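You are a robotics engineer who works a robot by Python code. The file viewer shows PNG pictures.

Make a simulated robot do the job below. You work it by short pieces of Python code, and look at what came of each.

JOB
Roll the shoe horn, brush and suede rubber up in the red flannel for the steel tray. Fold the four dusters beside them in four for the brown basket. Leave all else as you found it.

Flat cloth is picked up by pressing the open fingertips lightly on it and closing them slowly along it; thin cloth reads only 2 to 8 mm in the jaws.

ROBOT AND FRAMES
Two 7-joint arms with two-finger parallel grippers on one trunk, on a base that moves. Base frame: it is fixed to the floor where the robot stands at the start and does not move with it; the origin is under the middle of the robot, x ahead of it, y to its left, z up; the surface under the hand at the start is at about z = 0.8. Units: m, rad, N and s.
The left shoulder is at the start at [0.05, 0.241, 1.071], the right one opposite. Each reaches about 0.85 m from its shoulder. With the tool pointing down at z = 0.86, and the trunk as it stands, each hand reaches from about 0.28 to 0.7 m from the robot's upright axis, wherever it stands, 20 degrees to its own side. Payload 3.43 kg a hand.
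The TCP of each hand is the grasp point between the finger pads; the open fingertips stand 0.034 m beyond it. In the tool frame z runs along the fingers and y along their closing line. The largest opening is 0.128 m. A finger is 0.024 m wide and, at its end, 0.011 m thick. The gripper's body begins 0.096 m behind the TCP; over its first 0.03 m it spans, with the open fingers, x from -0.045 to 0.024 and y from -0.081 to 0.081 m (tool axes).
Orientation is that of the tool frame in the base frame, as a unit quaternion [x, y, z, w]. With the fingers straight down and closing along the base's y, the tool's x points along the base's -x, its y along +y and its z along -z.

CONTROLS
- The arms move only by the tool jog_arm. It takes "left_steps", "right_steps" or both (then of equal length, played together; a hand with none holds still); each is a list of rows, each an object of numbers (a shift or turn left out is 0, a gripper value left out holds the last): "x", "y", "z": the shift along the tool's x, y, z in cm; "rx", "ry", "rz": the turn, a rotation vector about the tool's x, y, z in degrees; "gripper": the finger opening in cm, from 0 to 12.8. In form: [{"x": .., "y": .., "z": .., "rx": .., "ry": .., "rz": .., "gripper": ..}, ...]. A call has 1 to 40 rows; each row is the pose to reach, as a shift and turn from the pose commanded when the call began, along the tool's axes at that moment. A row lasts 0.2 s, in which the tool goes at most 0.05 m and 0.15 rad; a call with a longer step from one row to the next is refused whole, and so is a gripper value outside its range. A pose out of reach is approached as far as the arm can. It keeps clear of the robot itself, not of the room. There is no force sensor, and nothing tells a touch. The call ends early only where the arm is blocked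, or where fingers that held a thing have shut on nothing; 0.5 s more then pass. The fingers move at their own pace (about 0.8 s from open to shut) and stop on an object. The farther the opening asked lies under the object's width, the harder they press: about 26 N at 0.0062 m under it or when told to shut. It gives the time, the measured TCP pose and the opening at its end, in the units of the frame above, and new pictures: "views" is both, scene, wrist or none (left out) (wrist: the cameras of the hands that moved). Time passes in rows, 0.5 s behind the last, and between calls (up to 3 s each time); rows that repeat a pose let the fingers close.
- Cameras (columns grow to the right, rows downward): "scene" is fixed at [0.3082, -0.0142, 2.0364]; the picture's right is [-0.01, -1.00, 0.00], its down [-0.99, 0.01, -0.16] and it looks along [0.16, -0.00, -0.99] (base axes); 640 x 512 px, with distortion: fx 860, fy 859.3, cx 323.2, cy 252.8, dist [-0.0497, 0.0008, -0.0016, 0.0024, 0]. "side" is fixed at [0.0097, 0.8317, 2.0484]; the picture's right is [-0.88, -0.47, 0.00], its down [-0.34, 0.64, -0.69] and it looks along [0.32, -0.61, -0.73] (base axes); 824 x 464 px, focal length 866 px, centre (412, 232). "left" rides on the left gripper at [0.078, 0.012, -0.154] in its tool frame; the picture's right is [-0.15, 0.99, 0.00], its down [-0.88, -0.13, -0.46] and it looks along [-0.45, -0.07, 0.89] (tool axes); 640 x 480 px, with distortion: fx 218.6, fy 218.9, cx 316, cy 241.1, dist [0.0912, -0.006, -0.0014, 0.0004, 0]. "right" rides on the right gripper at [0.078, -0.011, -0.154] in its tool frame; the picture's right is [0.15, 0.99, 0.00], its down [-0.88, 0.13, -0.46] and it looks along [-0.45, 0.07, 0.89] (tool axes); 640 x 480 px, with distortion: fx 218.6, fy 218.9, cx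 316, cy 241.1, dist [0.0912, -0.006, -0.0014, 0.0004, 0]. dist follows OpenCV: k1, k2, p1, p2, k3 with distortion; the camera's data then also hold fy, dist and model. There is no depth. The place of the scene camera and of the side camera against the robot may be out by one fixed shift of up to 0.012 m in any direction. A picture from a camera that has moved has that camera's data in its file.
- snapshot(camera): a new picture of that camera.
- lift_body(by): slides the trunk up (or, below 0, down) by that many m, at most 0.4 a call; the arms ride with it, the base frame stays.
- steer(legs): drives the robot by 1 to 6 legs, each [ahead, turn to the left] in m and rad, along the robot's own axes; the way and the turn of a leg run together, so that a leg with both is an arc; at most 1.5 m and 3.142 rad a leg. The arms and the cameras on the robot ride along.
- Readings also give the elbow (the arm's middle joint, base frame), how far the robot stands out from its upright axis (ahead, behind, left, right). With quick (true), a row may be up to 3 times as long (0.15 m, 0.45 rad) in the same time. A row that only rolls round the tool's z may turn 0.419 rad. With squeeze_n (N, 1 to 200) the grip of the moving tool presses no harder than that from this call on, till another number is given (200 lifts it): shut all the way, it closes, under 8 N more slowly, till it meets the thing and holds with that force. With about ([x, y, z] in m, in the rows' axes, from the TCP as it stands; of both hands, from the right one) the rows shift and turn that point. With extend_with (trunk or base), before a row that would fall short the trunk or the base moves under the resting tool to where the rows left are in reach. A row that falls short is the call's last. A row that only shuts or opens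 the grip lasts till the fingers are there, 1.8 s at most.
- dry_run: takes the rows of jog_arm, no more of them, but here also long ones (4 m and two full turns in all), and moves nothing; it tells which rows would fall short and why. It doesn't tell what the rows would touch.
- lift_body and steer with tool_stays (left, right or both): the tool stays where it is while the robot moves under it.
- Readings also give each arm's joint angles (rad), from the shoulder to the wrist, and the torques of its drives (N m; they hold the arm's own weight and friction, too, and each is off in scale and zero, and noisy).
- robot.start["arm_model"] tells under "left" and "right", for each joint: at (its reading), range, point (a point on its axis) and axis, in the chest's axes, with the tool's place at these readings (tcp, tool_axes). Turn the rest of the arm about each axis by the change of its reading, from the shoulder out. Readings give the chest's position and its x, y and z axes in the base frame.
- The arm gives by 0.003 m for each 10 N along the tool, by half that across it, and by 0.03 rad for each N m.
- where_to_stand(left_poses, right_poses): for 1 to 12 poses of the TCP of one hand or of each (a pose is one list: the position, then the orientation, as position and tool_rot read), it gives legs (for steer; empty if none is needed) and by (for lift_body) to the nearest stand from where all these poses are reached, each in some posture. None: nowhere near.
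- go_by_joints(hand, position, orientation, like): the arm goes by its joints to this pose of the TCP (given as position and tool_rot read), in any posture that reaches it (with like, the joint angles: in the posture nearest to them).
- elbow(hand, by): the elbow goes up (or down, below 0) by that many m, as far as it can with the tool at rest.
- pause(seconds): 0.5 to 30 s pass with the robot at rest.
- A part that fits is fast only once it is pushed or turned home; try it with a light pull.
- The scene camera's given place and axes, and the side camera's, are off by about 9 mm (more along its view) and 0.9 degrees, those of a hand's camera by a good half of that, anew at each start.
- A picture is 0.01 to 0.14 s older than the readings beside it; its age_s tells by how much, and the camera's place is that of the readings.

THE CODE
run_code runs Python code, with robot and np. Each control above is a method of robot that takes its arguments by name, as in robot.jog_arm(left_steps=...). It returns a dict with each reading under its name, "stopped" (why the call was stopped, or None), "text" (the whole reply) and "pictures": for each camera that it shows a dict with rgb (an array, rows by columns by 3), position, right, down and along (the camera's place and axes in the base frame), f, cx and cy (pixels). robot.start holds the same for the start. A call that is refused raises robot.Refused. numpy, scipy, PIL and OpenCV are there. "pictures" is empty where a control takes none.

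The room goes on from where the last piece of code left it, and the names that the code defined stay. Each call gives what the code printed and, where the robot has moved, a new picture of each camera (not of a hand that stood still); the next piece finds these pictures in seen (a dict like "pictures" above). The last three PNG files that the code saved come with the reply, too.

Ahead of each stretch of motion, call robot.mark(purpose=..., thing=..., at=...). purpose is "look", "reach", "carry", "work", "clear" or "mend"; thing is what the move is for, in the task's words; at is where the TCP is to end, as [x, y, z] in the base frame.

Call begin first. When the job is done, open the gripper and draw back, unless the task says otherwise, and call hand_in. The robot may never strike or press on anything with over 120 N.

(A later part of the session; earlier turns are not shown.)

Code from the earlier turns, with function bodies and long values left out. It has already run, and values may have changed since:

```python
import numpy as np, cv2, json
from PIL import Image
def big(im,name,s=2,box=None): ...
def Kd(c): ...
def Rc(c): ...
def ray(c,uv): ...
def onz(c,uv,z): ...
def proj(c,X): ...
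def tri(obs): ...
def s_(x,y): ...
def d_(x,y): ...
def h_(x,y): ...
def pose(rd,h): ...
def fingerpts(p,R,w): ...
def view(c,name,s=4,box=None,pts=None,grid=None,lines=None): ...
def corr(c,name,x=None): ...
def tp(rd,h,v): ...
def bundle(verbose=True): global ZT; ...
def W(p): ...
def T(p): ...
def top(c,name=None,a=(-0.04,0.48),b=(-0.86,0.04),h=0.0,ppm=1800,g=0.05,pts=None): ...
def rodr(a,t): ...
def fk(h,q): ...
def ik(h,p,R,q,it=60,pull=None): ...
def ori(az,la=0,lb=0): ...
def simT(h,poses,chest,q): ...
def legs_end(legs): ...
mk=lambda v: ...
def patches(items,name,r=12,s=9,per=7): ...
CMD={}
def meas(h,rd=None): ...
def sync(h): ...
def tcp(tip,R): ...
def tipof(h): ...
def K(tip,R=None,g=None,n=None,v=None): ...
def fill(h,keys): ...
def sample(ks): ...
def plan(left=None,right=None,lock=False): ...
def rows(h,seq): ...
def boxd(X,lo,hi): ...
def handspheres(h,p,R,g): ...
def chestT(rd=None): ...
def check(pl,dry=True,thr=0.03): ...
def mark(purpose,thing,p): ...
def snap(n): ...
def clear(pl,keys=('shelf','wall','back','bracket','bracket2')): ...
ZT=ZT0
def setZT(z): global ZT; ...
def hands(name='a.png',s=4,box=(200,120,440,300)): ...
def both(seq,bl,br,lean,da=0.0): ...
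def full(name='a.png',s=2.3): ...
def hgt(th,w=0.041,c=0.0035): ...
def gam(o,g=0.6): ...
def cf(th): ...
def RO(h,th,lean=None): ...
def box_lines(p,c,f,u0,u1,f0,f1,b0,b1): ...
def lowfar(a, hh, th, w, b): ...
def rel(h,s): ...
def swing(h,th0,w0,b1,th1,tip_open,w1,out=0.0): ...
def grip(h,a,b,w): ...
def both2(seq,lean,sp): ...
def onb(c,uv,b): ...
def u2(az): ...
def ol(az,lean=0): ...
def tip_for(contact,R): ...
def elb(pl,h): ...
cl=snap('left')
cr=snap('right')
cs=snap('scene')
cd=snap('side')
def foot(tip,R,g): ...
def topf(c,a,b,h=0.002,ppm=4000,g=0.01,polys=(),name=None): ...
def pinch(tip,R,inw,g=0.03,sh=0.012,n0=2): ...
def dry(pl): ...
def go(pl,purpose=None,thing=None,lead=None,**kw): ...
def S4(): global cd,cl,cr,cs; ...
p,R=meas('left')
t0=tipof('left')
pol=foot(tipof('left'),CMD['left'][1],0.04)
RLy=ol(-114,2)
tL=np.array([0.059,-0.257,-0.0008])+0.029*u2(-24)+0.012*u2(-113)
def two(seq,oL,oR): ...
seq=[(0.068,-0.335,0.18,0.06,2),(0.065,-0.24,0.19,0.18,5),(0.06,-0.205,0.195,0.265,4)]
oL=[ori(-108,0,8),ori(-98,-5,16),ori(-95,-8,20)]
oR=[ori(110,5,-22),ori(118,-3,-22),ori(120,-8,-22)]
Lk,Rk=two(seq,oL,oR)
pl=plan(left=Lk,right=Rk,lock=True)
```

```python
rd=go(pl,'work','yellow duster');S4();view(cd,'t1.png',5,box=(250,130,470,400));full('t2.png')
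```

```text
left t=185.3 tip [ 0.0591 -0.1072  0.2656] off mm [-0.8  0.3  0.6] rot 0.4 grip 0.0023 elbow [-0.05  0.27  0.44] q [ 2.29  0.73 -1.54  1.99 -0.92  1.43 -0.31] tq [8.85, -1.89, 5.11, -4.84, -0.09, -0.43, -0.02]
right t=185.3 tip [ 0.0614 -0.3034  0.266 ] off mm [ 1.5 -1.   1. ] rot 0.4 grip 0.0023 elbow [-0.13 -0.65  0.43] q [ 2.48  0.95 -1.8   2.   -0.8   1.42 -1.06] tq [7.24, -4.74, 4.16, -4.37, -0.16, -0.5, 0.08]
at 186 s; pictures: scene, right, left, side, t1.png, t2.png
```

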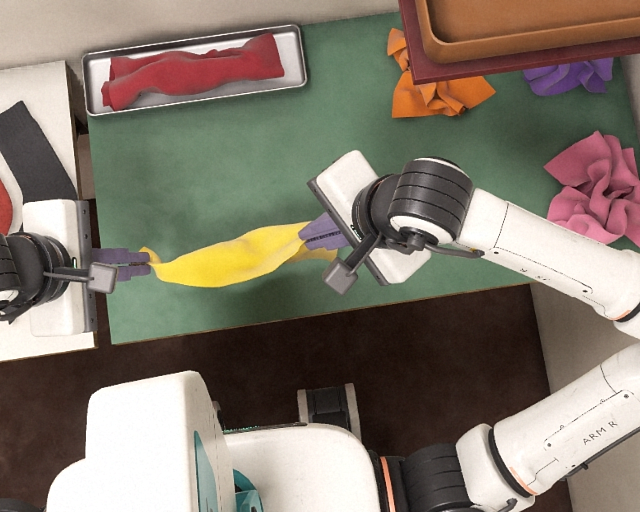

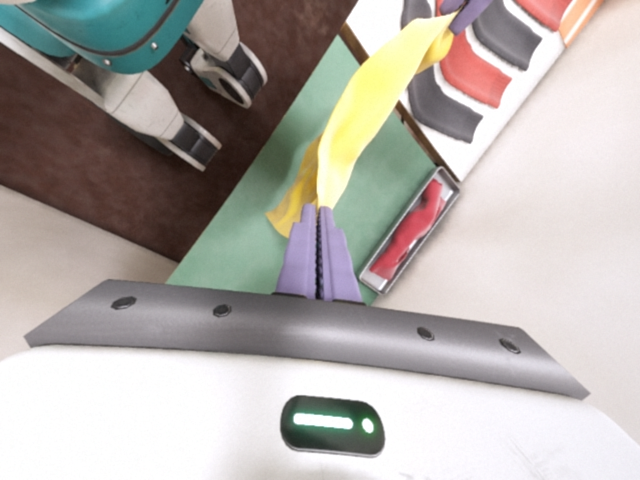

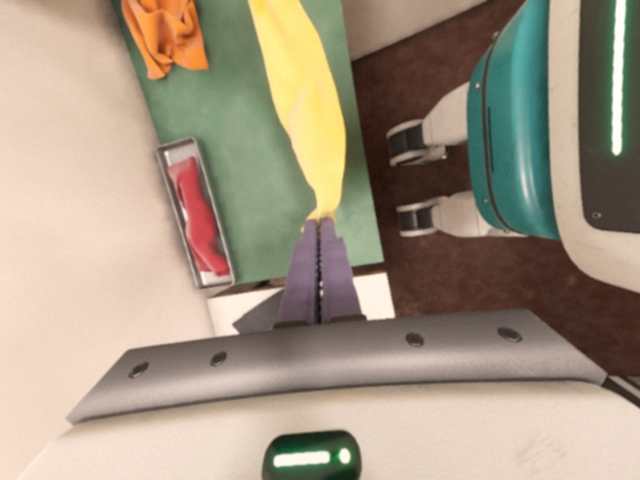

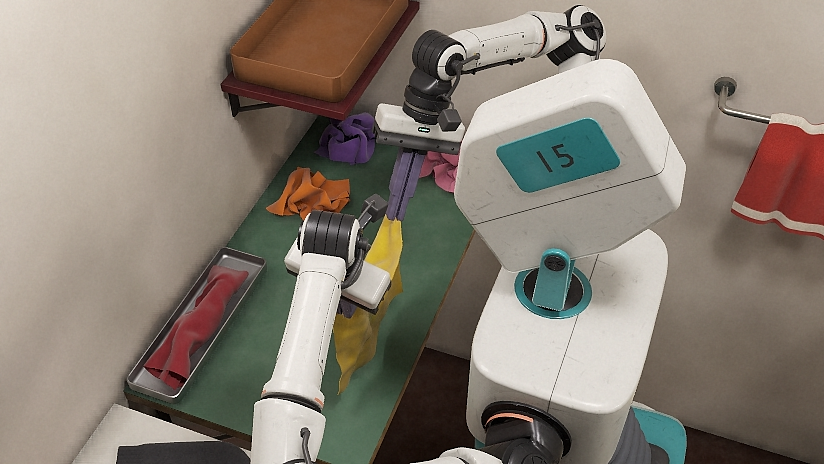

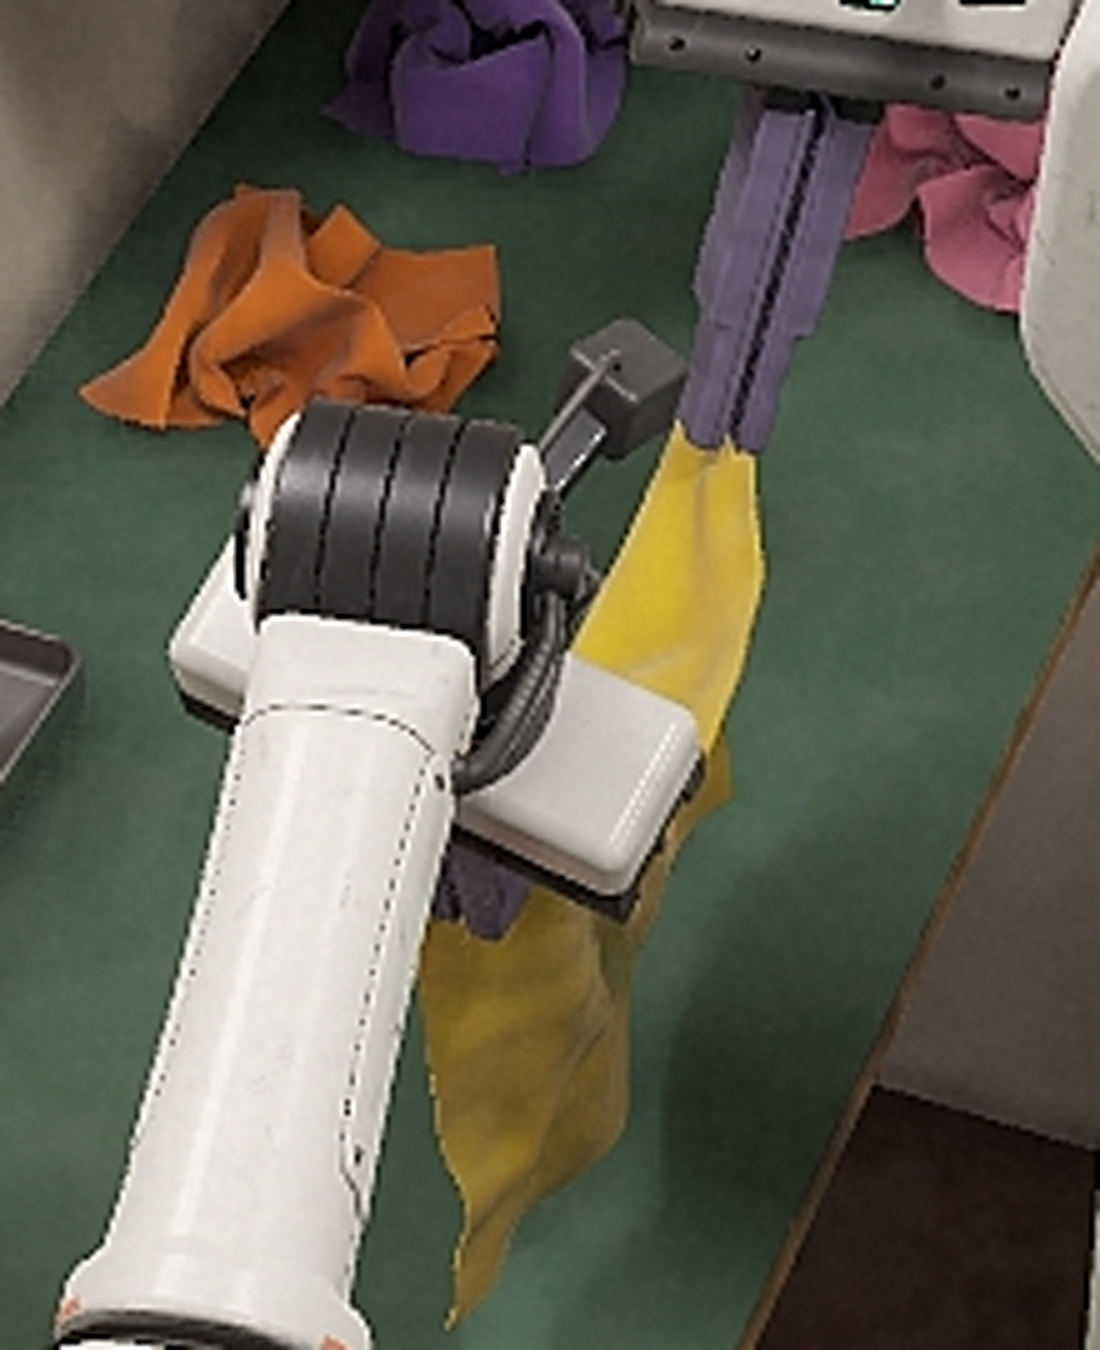

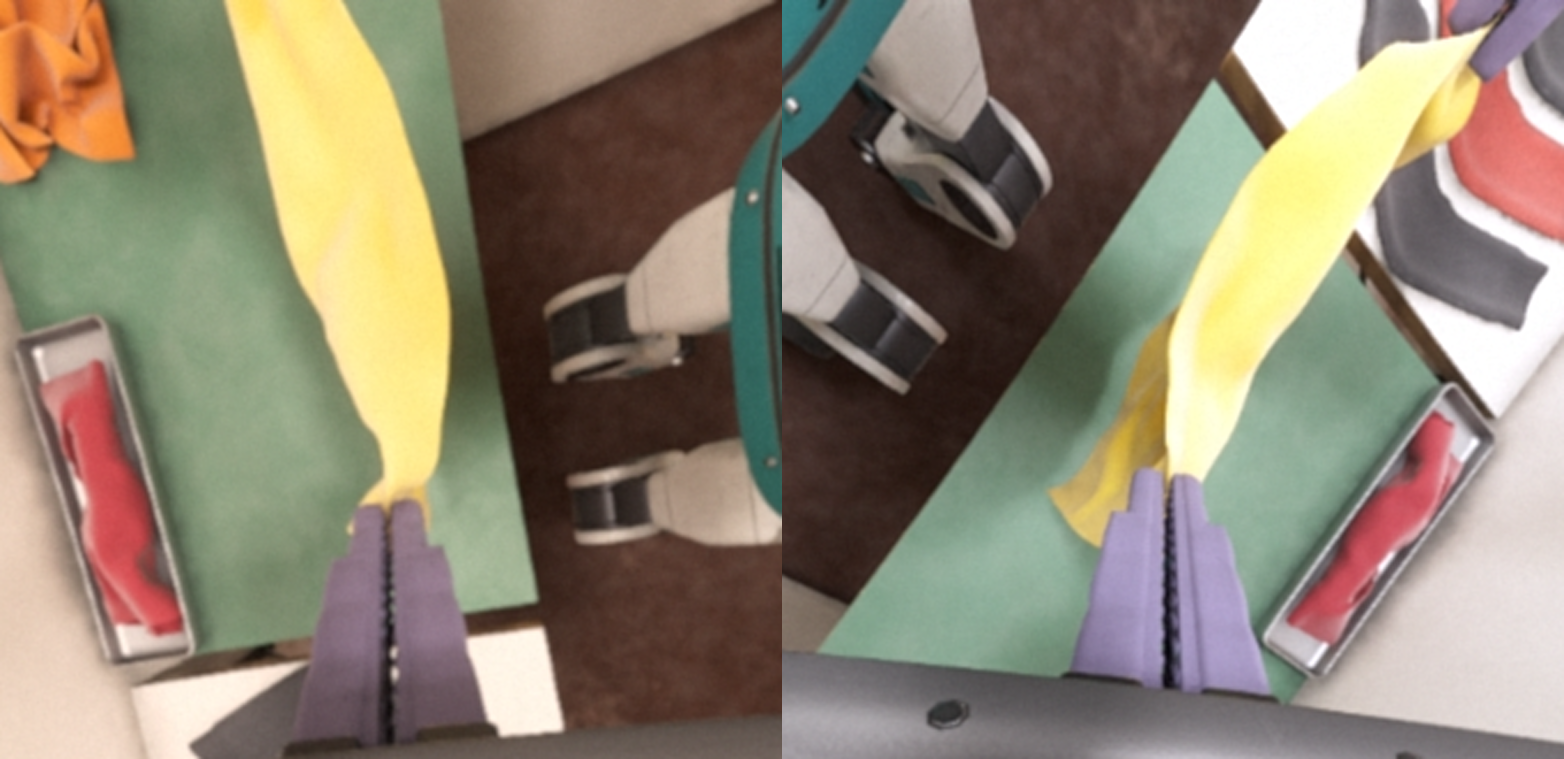

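```python
def tr3(*obs):
    r=tri(list(obs)); X=r[0] if isinstance(r,tuple) else r
    return T(X).round(4),[np.round(proj(c,X.reshape(1,3))[0]-uv,1) for c,uv in obs]
view(cs,'t1.png',5,box=(120,200,360,310),grid=10)
print(tr3((cr,(266.5,214.5)),(cd,(395.6,290))))
print(T(onz(cd,(339.5,396),ZT+0.03)),T(onz(cd,(339.5,396),ZT+0.01)))
# top edge: near-side outline in scene against left cam
for u,v in[(180,284),(205,287),(230,283),(260,276),(285,262)]:
    print((u,v),[np.round(proj(cl,onz(cs,(u,v),ZT+h).reshape(1,3))[0]) for h in(0.26,0.24,0.22,0.20)],T(onz(cs,(u,v),ZT+0.23)).round(3))
lines=[[onz(cs,uv,ZT+h) for uv in[(165,281),(180,284),(205,287),(230,283),(260,276),(285,262)]] for h in(0.26,0.24,0.22)]
Image.fromarray(np.hstack([view(cl,None,3,box=(200,0,450,260),lines=lines),view(cr,None,3,box=(240,0,490,260),lines=lines)])).save('t2.png')
```

```text
(array([ 0.069 , -0.3322,  0.0459]), [array([1.9, 0.9]), array([2. , 0.5])])
[ 0.0825 -0.1017  0.03  ] [ 0.0889 -0.1131  0.01  ]
(180, 284) [array([345., 177.]), array([344., 183.]), array([343., 189.]), array([343., 193.])] [ 0.034 -0.145  0.23 ]
(205, 287) [array([348., 140.]), array([346., 150.]), array([345., 158.]), array([345., 165.])] [ 0.026 -0.173  0.23 ]
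(230, 283) [array([341., 103.]), array([340., 117.]), array([340., 127.]), array([339., 136.])] [ 0.026 -0.203  0.23 ]
(260, 276) [array([329.,  55.]), array([329.,  74.]), array([330.,  88.]), array([330., 100.])] [ 0.029 -0.239  0.23 ]
(285, 262) [array([307.,  15.]), array([309.,  38.]), array([311.,  56.]), array([313.,  70.])] [ 0.041 -0.27   0.23 ]
at 186 s; pictures: t1.png, t2.png
```

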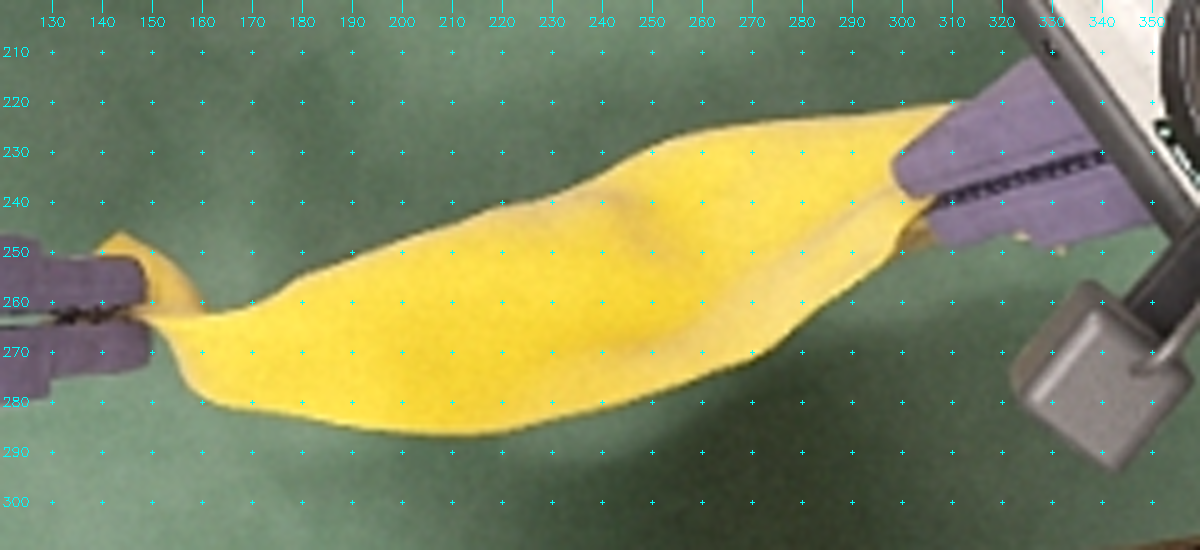

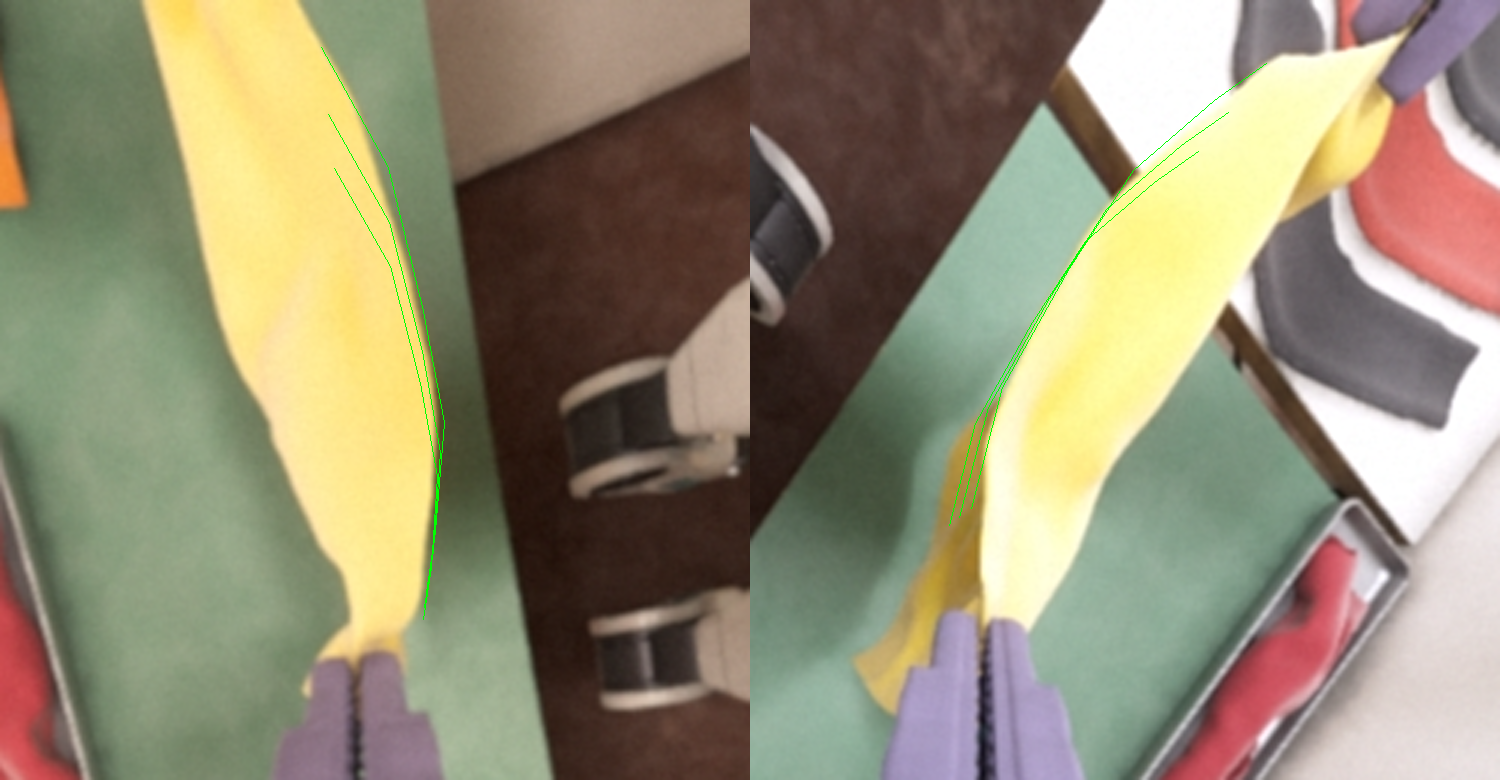

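```python
seq=[(0.055,-0.17,0.203,0.235,2),(0.095,-0.162,0.204,0.185,2),(0.19,-0.16,0.204,0.11,4),(0.295,-0.16,0.204,0.075,4)]
oL=[ori(-95,-8,20),ori(-94,-8,18),ori(-93,-12,16),ori(-92,-18,14)];oR=[ori(120,-8,-20),ori(122,-8,-17),ori(124,-12,-12),ori(126,-20,-9)]
Lk,Rk=two(seq,oL,oR);pl=plan(left=Lk,right=Rk,lock=True);check(pl,dry=False)
def safe(pl,m=0.012):
    import io,contextlib
    f=io.StringIO()
    with contextlib.redirect_stdout(f): check(pl,dry=False,thr=m)
    s=f.getvalue();bad=[k for k in('shelf','bracket','back','wall','bkF','bkL','bkB','bkR','towel','white','tray') if "'%s"%k in s]
    ha=float(s.split('hands apart ')[1].split()[0])
    if bad or ha<0.012: print(s); raise RuntimeError('too close, nothing moved')
safe(pl)
rd=go(pl,'work','yellow duster');S4()
def quad(a,b,name='t1.png',h=0.002,ppm=2400,g=0.02,polys=(),cams=None):
    cams=cams or((cl,cr),(cs,cd))
    Image.fromarray(np.vstack([np.hstack([topf(c,a,b,h,ppm,g,polys) for c in cc]) for cc in cams])).save(name)
quad((0.04,0.34),(-0.33,0.0))
```

```text
left 12 rows; ikerr 0.000 lim 0.39 (4, 2) q [ 1.86  0.62 -1.83  1.58 -1.45  1.1  -0.68] near: {}
right 12 rows; ikerr 0.000 lim 0.42 (4, 1) q [ 2.03  0.44 -2.07  1.56 -1.35  0.98 -1.21] near: {}
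hands apart 0.102 at row 11
left t=190.6 tip [ 0.2925 -0.0571  0.0735] off mm [-2.4  0.9 -1.5] rot 0.4 grip 0.0025 elbow [0.02 0.24 0.35] q [ 1.86  0.63 -1.83  1.59 -1.45  1.1  -0.67] tq [14.4, -0.46, 6.88, -2.52, -0.15, -0.55, -0.03]
right t=190.6 tip [ 0.2963 -0.2623  0.0746] off mm [ 1.5 -0.3 -0.4] rot 0.4 grip 0.0023 elbow [ 0.02 -0.53  0.39] q [ 2.01  0.44 -2.05  1.54 -1.36  1.   -1.21] tq [14.04, -1.19, 4.67, -3.27, -0.42, -0.37, 0.15]
at 191 s; pictures: scene, right, left, side, t1.png
```

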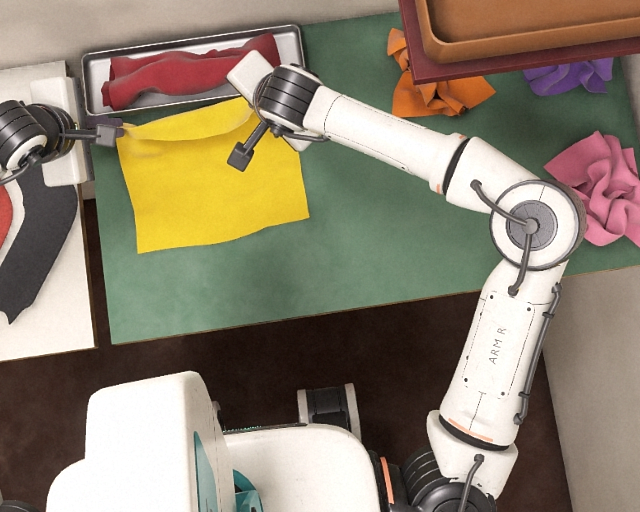

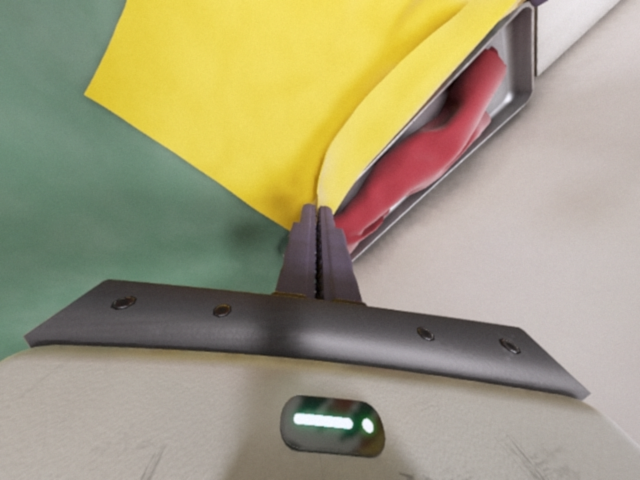

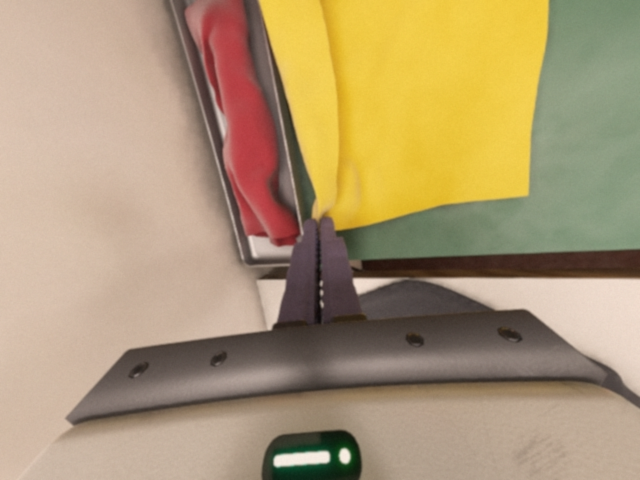

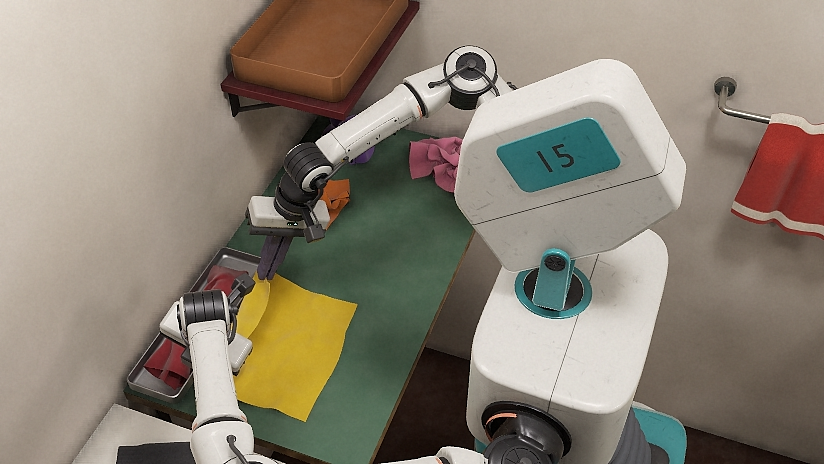

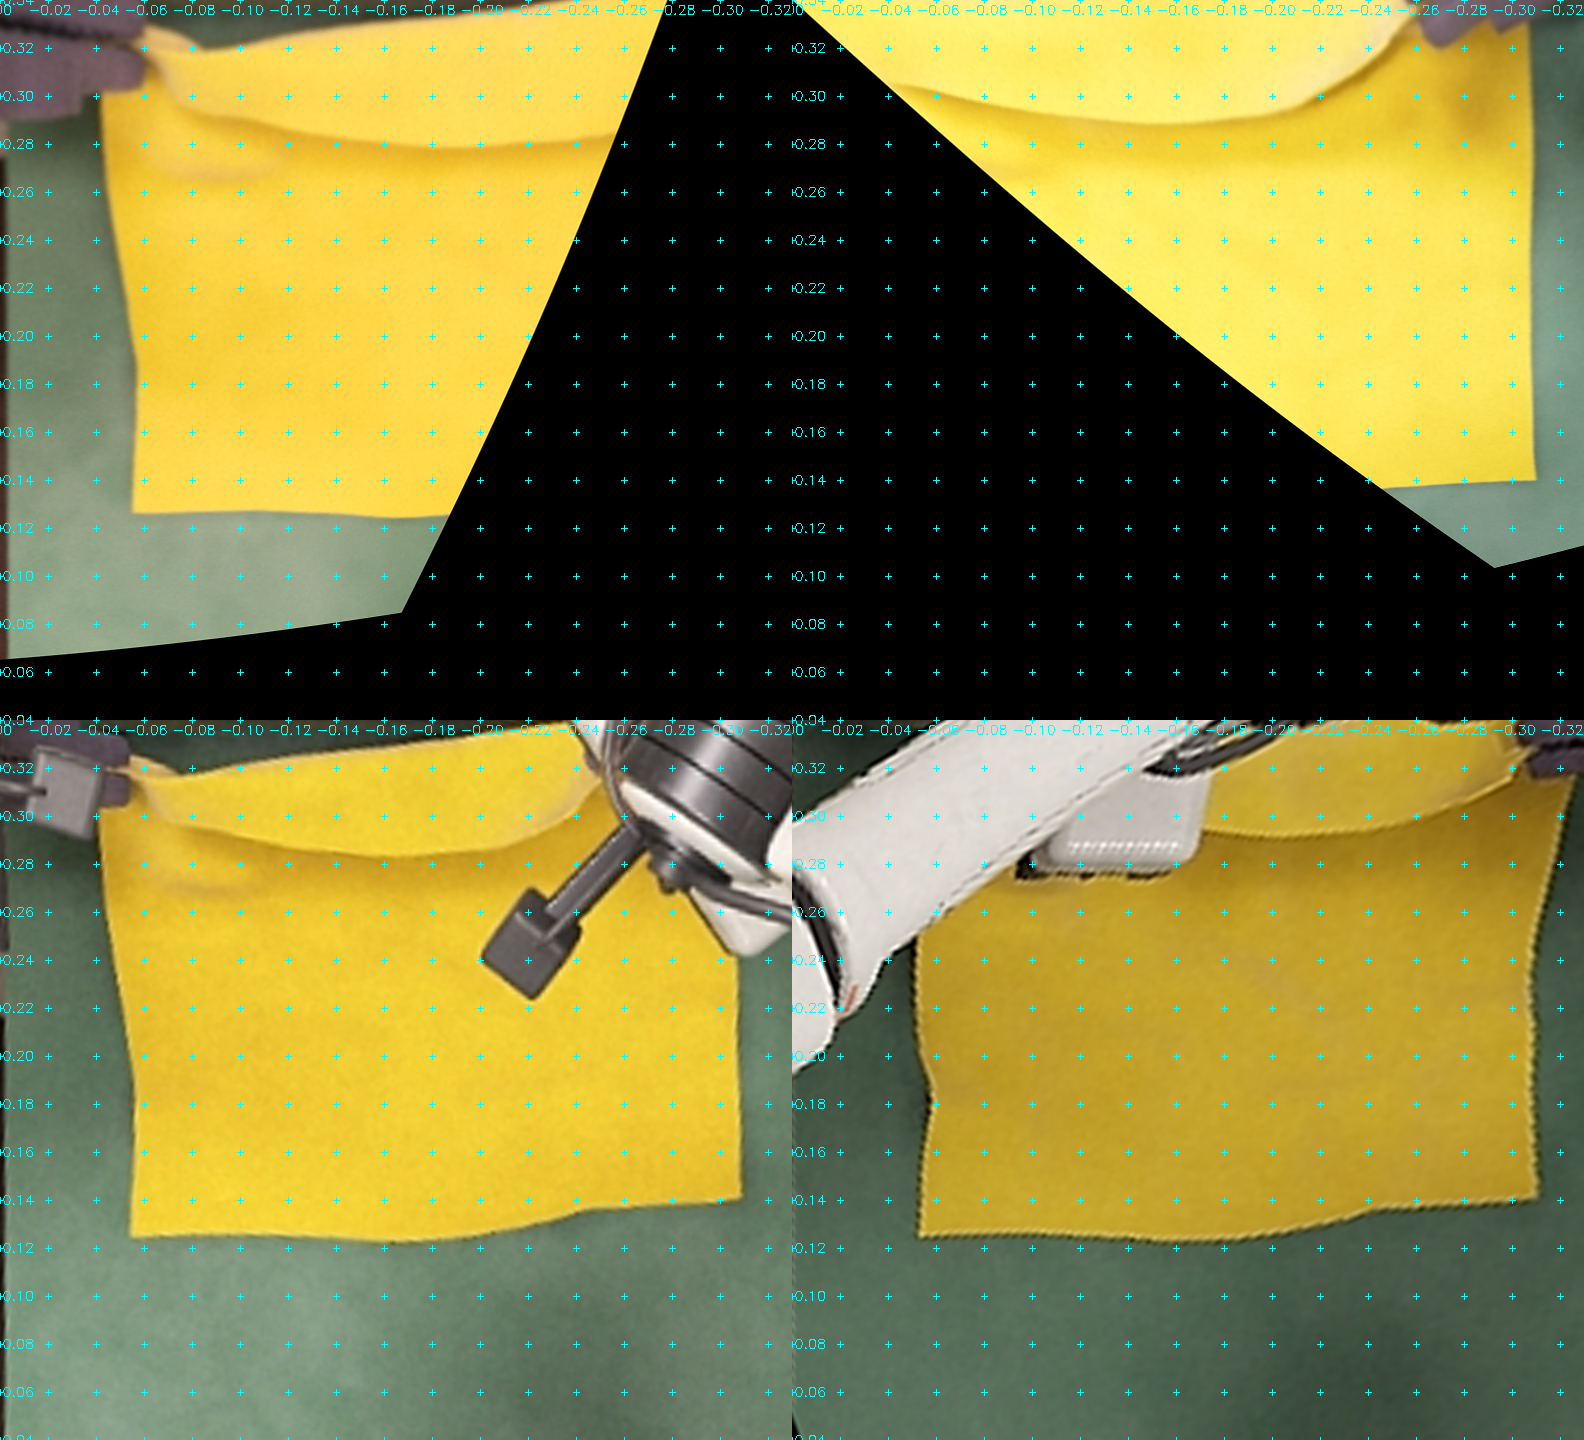

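```python
eL=np.array([0.170,-0.0675,0]);eR=np.array([0.175,-0.2785,0])
arc=[(0.088,0.078,2),(0.048,0.066,2),(0.018,0.038,2),(0.0,0.008,2)]
oL=[ori(-91,-12,11),ori(-90,-6,8),ori(-89,-2,5),ori(-88,0,4)];oR=[ori(128,-13,-7),ori(130,-6,-5),ori(132,-2,-3),ori(133,0,-2)]
Lk=[K(eL+[d,0.003*(i==0),h],o,None,n) for i,((d,h,n),o) in enumerate(zip(arc,oL))]
Rk=[K(eR+[d,0.007*(i==0)+0.002*(i==1),h],o,None,n) for i,((d,h,n),o) in enumerate(zip(arc,oR))]
pl=plan(left=Lk,right=Rk,lock=True);safe(pl)
rd=go(pl,'work','yellow duster');S4();quad((0.08,0.30),(-0.34,-0.02),ppm=2600)
```

```text
left t=192.7 tip [ 0.1673 -0.0671  0.0072] off mm [-2.6  0.5 -0.8] rot 0.6 grip 0.0023 elbow [0.04 0.21 0.34] q [ 1.83  0.54 -1.91  1.74 -1.34  1.27 -0.37] tq [12.64, 0.35, 6.42, -2.52, 0.16, -0.05, -0.09]
right t=192.7 tip [ 0.1751 -0.2784  0.0085] off mm [ 0.2 -0.1  0.5] rot 0.4 grip 0.0023 elbow [ 0.02 -0.53  0.38] q [ 1.96  0.44 -2.08  1.68 -1.22  1.18 -1.26] tq [12.81, -1.25, 4.72, -3.05, -0.07, 0.17, 0.06]
at 193 s; pictures: scene, right, left, side, t1.png
```

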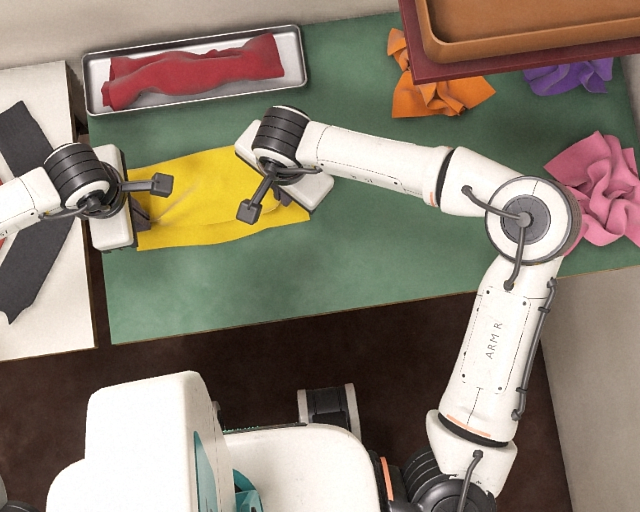

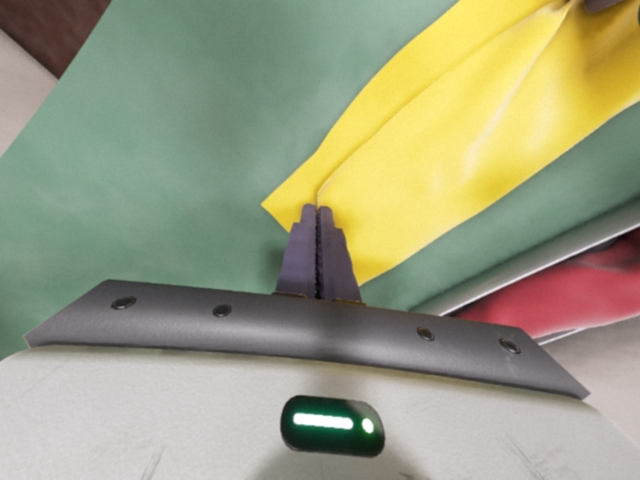

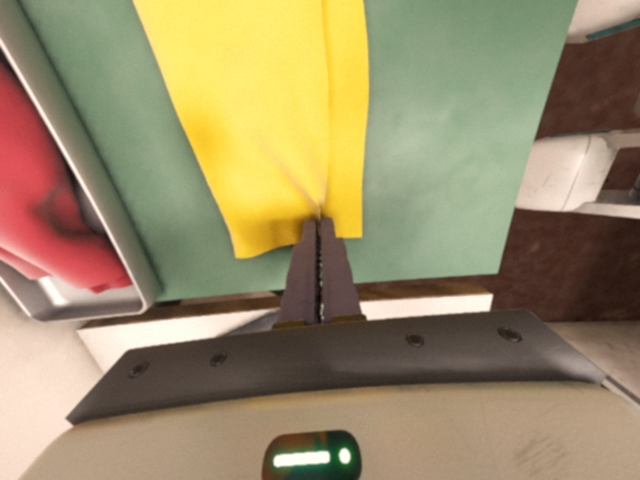

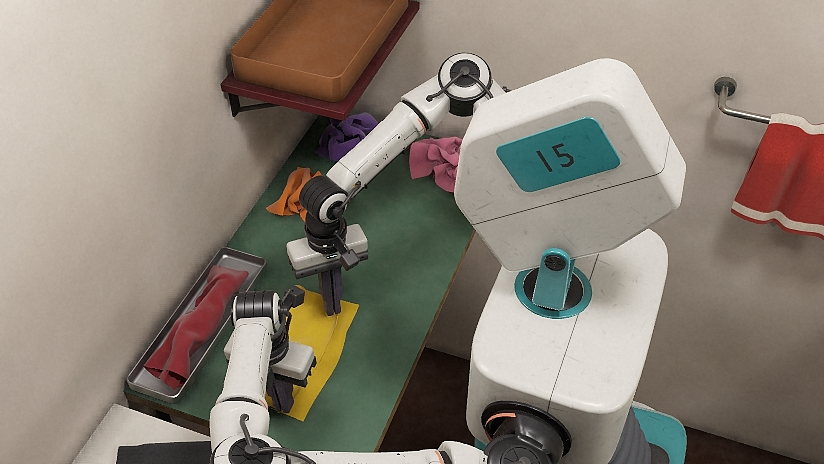

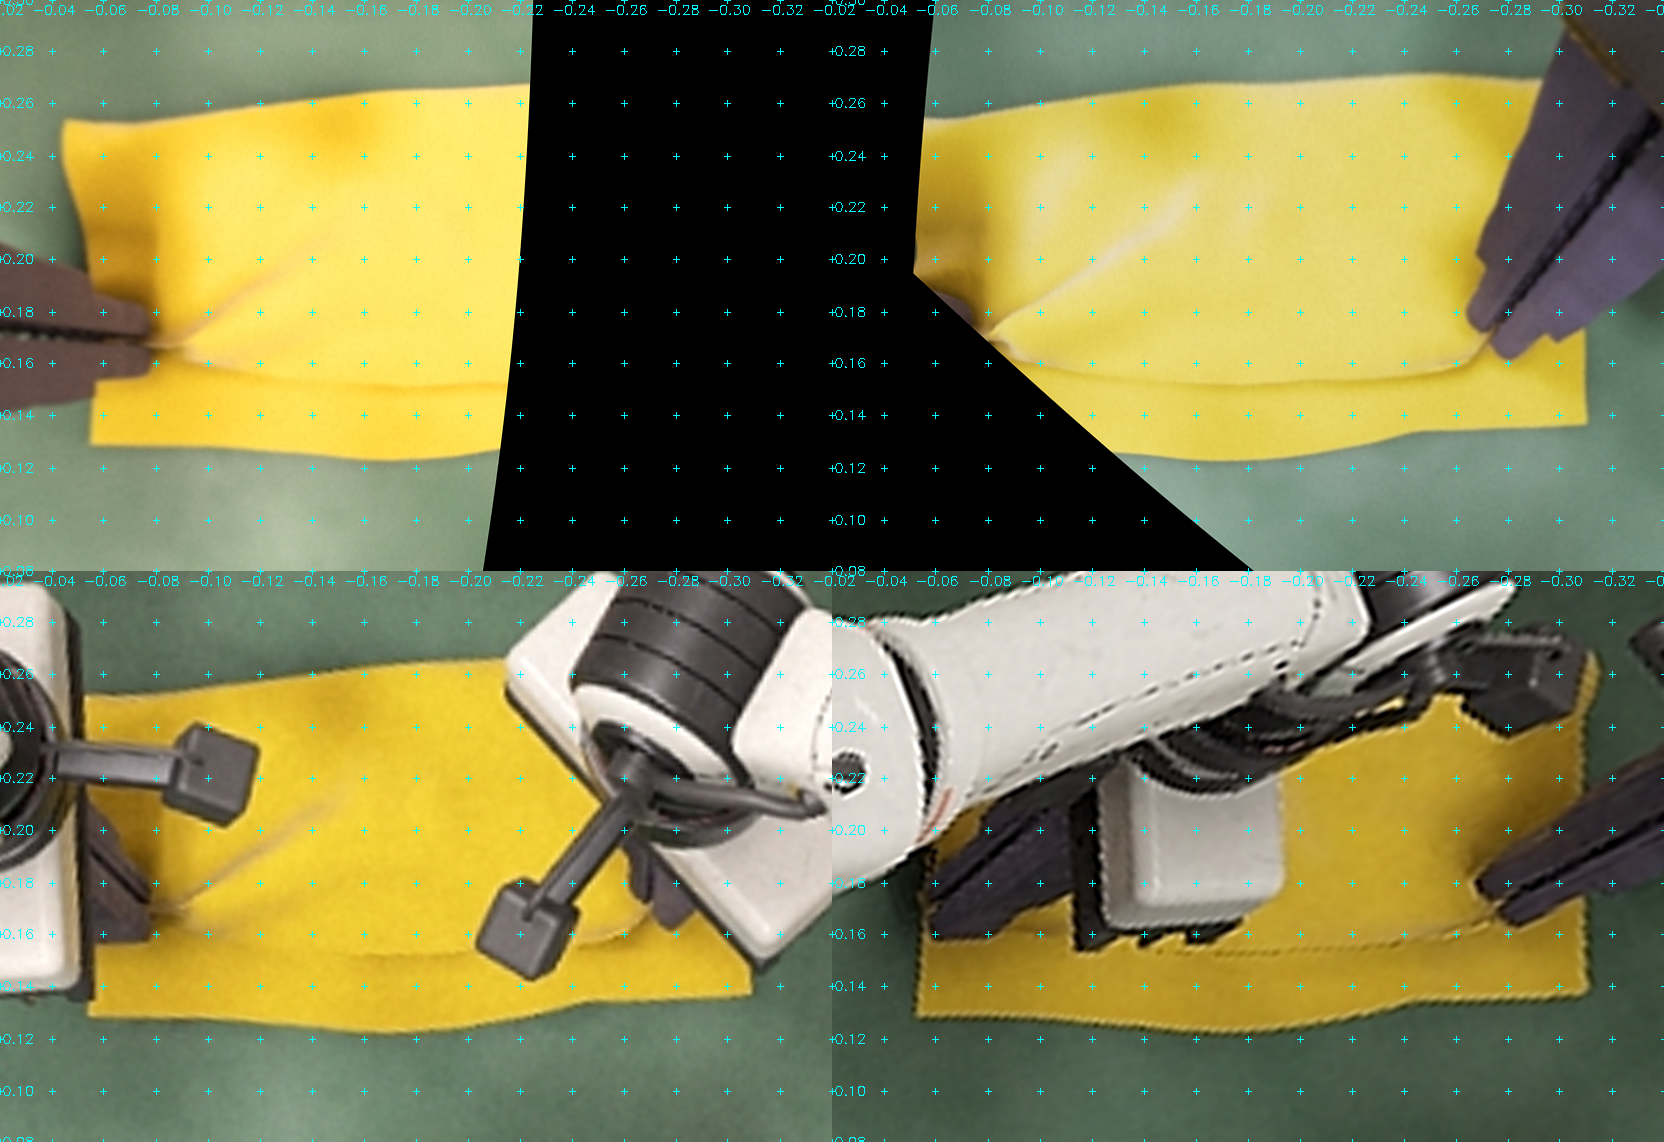

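```python
def enh(o):
    g=o.astype('f4').mean(2);g=g-cv2.GaussianBlur(g,(0,0),25);return np.clip(128+g*5,0,255).astype('u1')[...,None].repeat(3,2)
a_=view(cl,None,4,box=(220,0,400,270));b_=view(cr,None,4,box=(250,0,640,270))
Image.fromarray(np.hstack([a_,b_])).save('t1.png');Image.fromarray(np.hstack([enh(a_),enh(b_)])).save('t2.png')
view(cd,'t3.png',8,box=(240,270,380,430))
```

```text
at 193 s; pictures: t3.png
```

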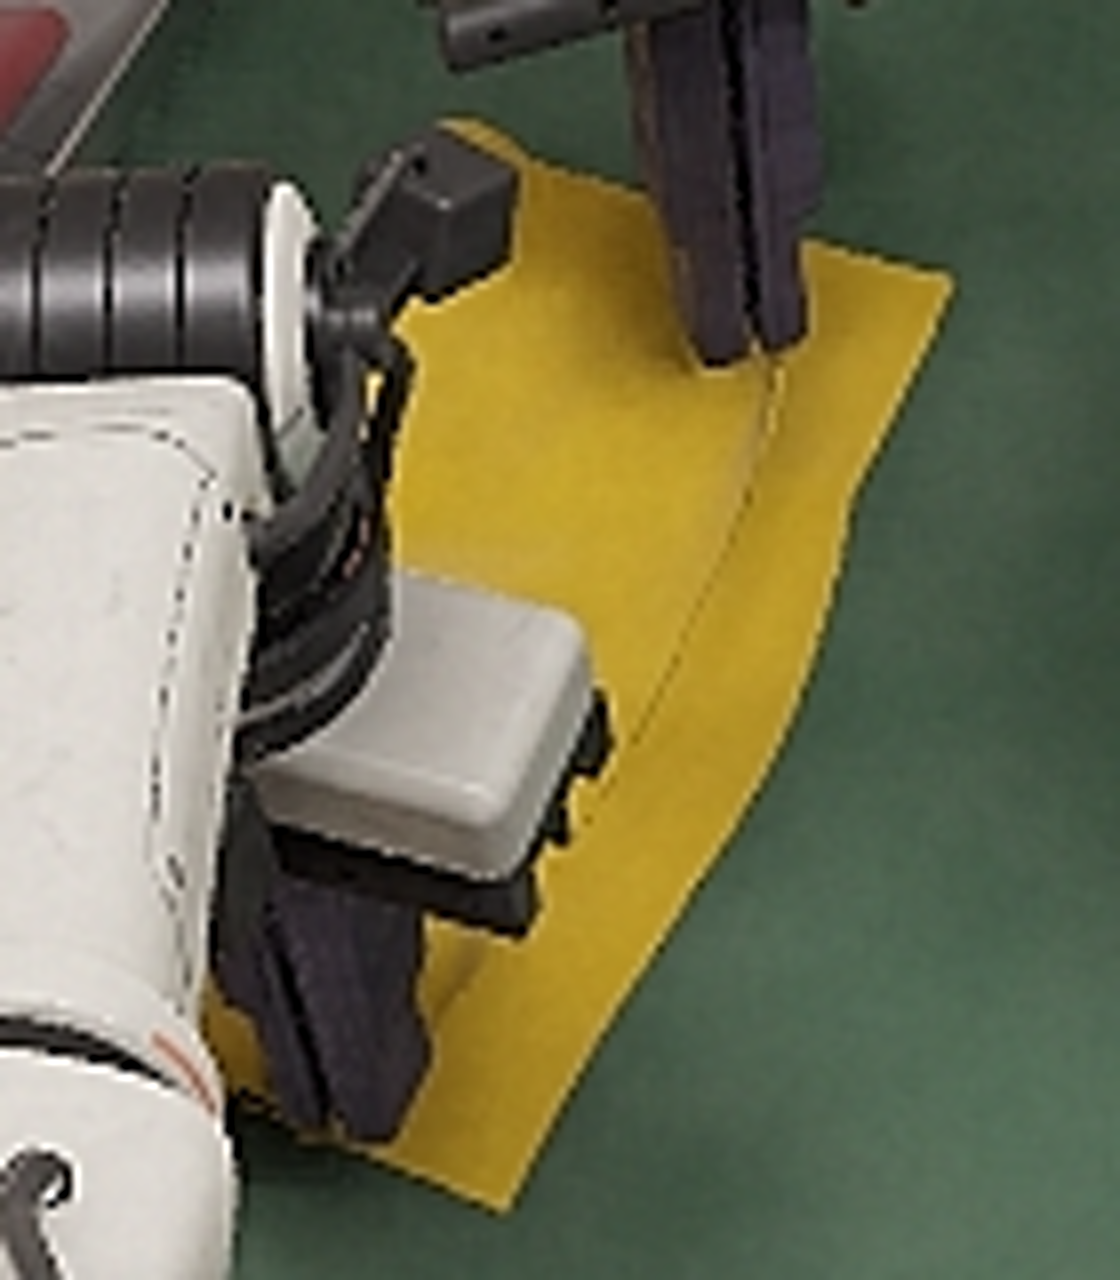

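```python
a_=view(cl,None,3,box=(220,0,400,270));b_=view(cr,None,3,box=(250,0,640,270))
Image.fromarray(np.hstack([a_,b_])).save('t1.png');Image.fromarray(np.hstack([enh(a_),enh(b_)])).save('t2.png')
```

```text
at 193 s; pictures: t1.png, t2.png
```

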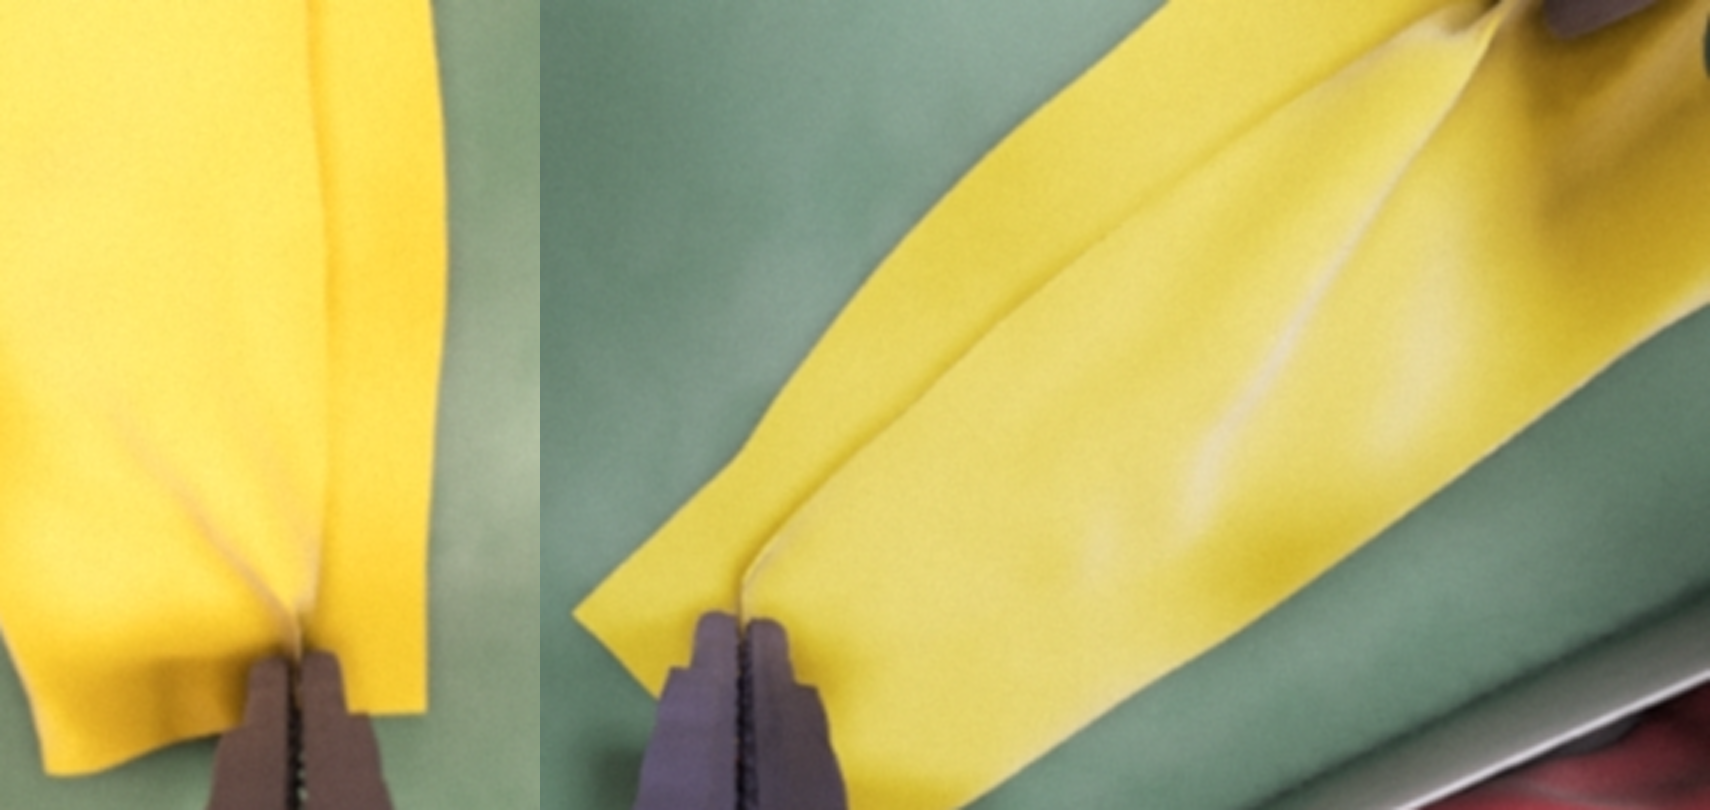

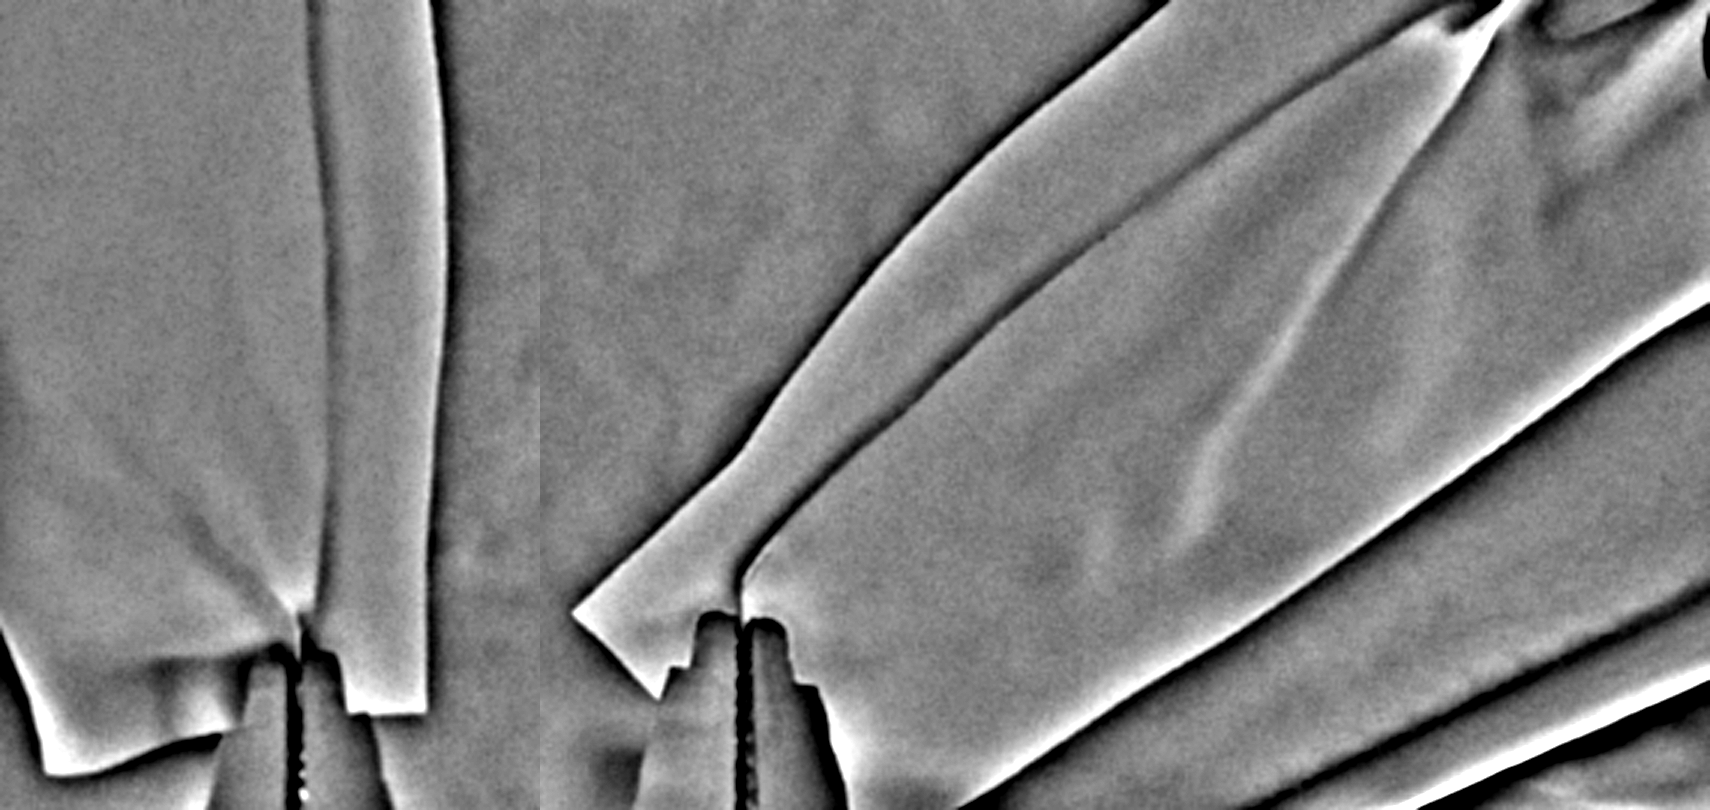

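```python
eL=np.array([0.160,-0.0635,0]);eR=np.array([0.161,-0.2825,0])
pl=plan(left=[K(eL+[0.004,0,0.02],n=1),K(eL+[0,0,0.006],n=2)],right=[K(eR+[0.006,0,0.02],n=1),K(eR+[0,0,0.006],n=2)],lock=True)
rd=go(pl,'work','yellow duster');S4();quad((0.08,0.30),(-0.34,-0.02),ppm=2600)
```

```text
left t=193.8 tip [ 0.1574 -0.0631  0.0061] off mm [-2.5  0.5  0.1] rot 0.6 grip 0.0023 elbow [0.03 0.22 0.34] q [ 1.84  0.56 -1.91  1.79 -1.35  1.27 -0.35] tq [12.24, -0.53, 5.77, -2.59, -0.05, 0.08, -0.06]
right t=193.8 tip [ 0.1615 -0.2823  0.0064] off mm [ 0.6 -0.   0.4] rot 0.5 grip 0.0023 elbow [ 0.02 -0.54  0.38] q [ 1.98  0.47 -2.1   1.75 -1.22  1.16 -1.23] tq [12.25, -1.67, 4.76, -2.99, -0.12, 0.33, 0.08]
at 194 s; pictures: scene, right, left, side, t1.png
```

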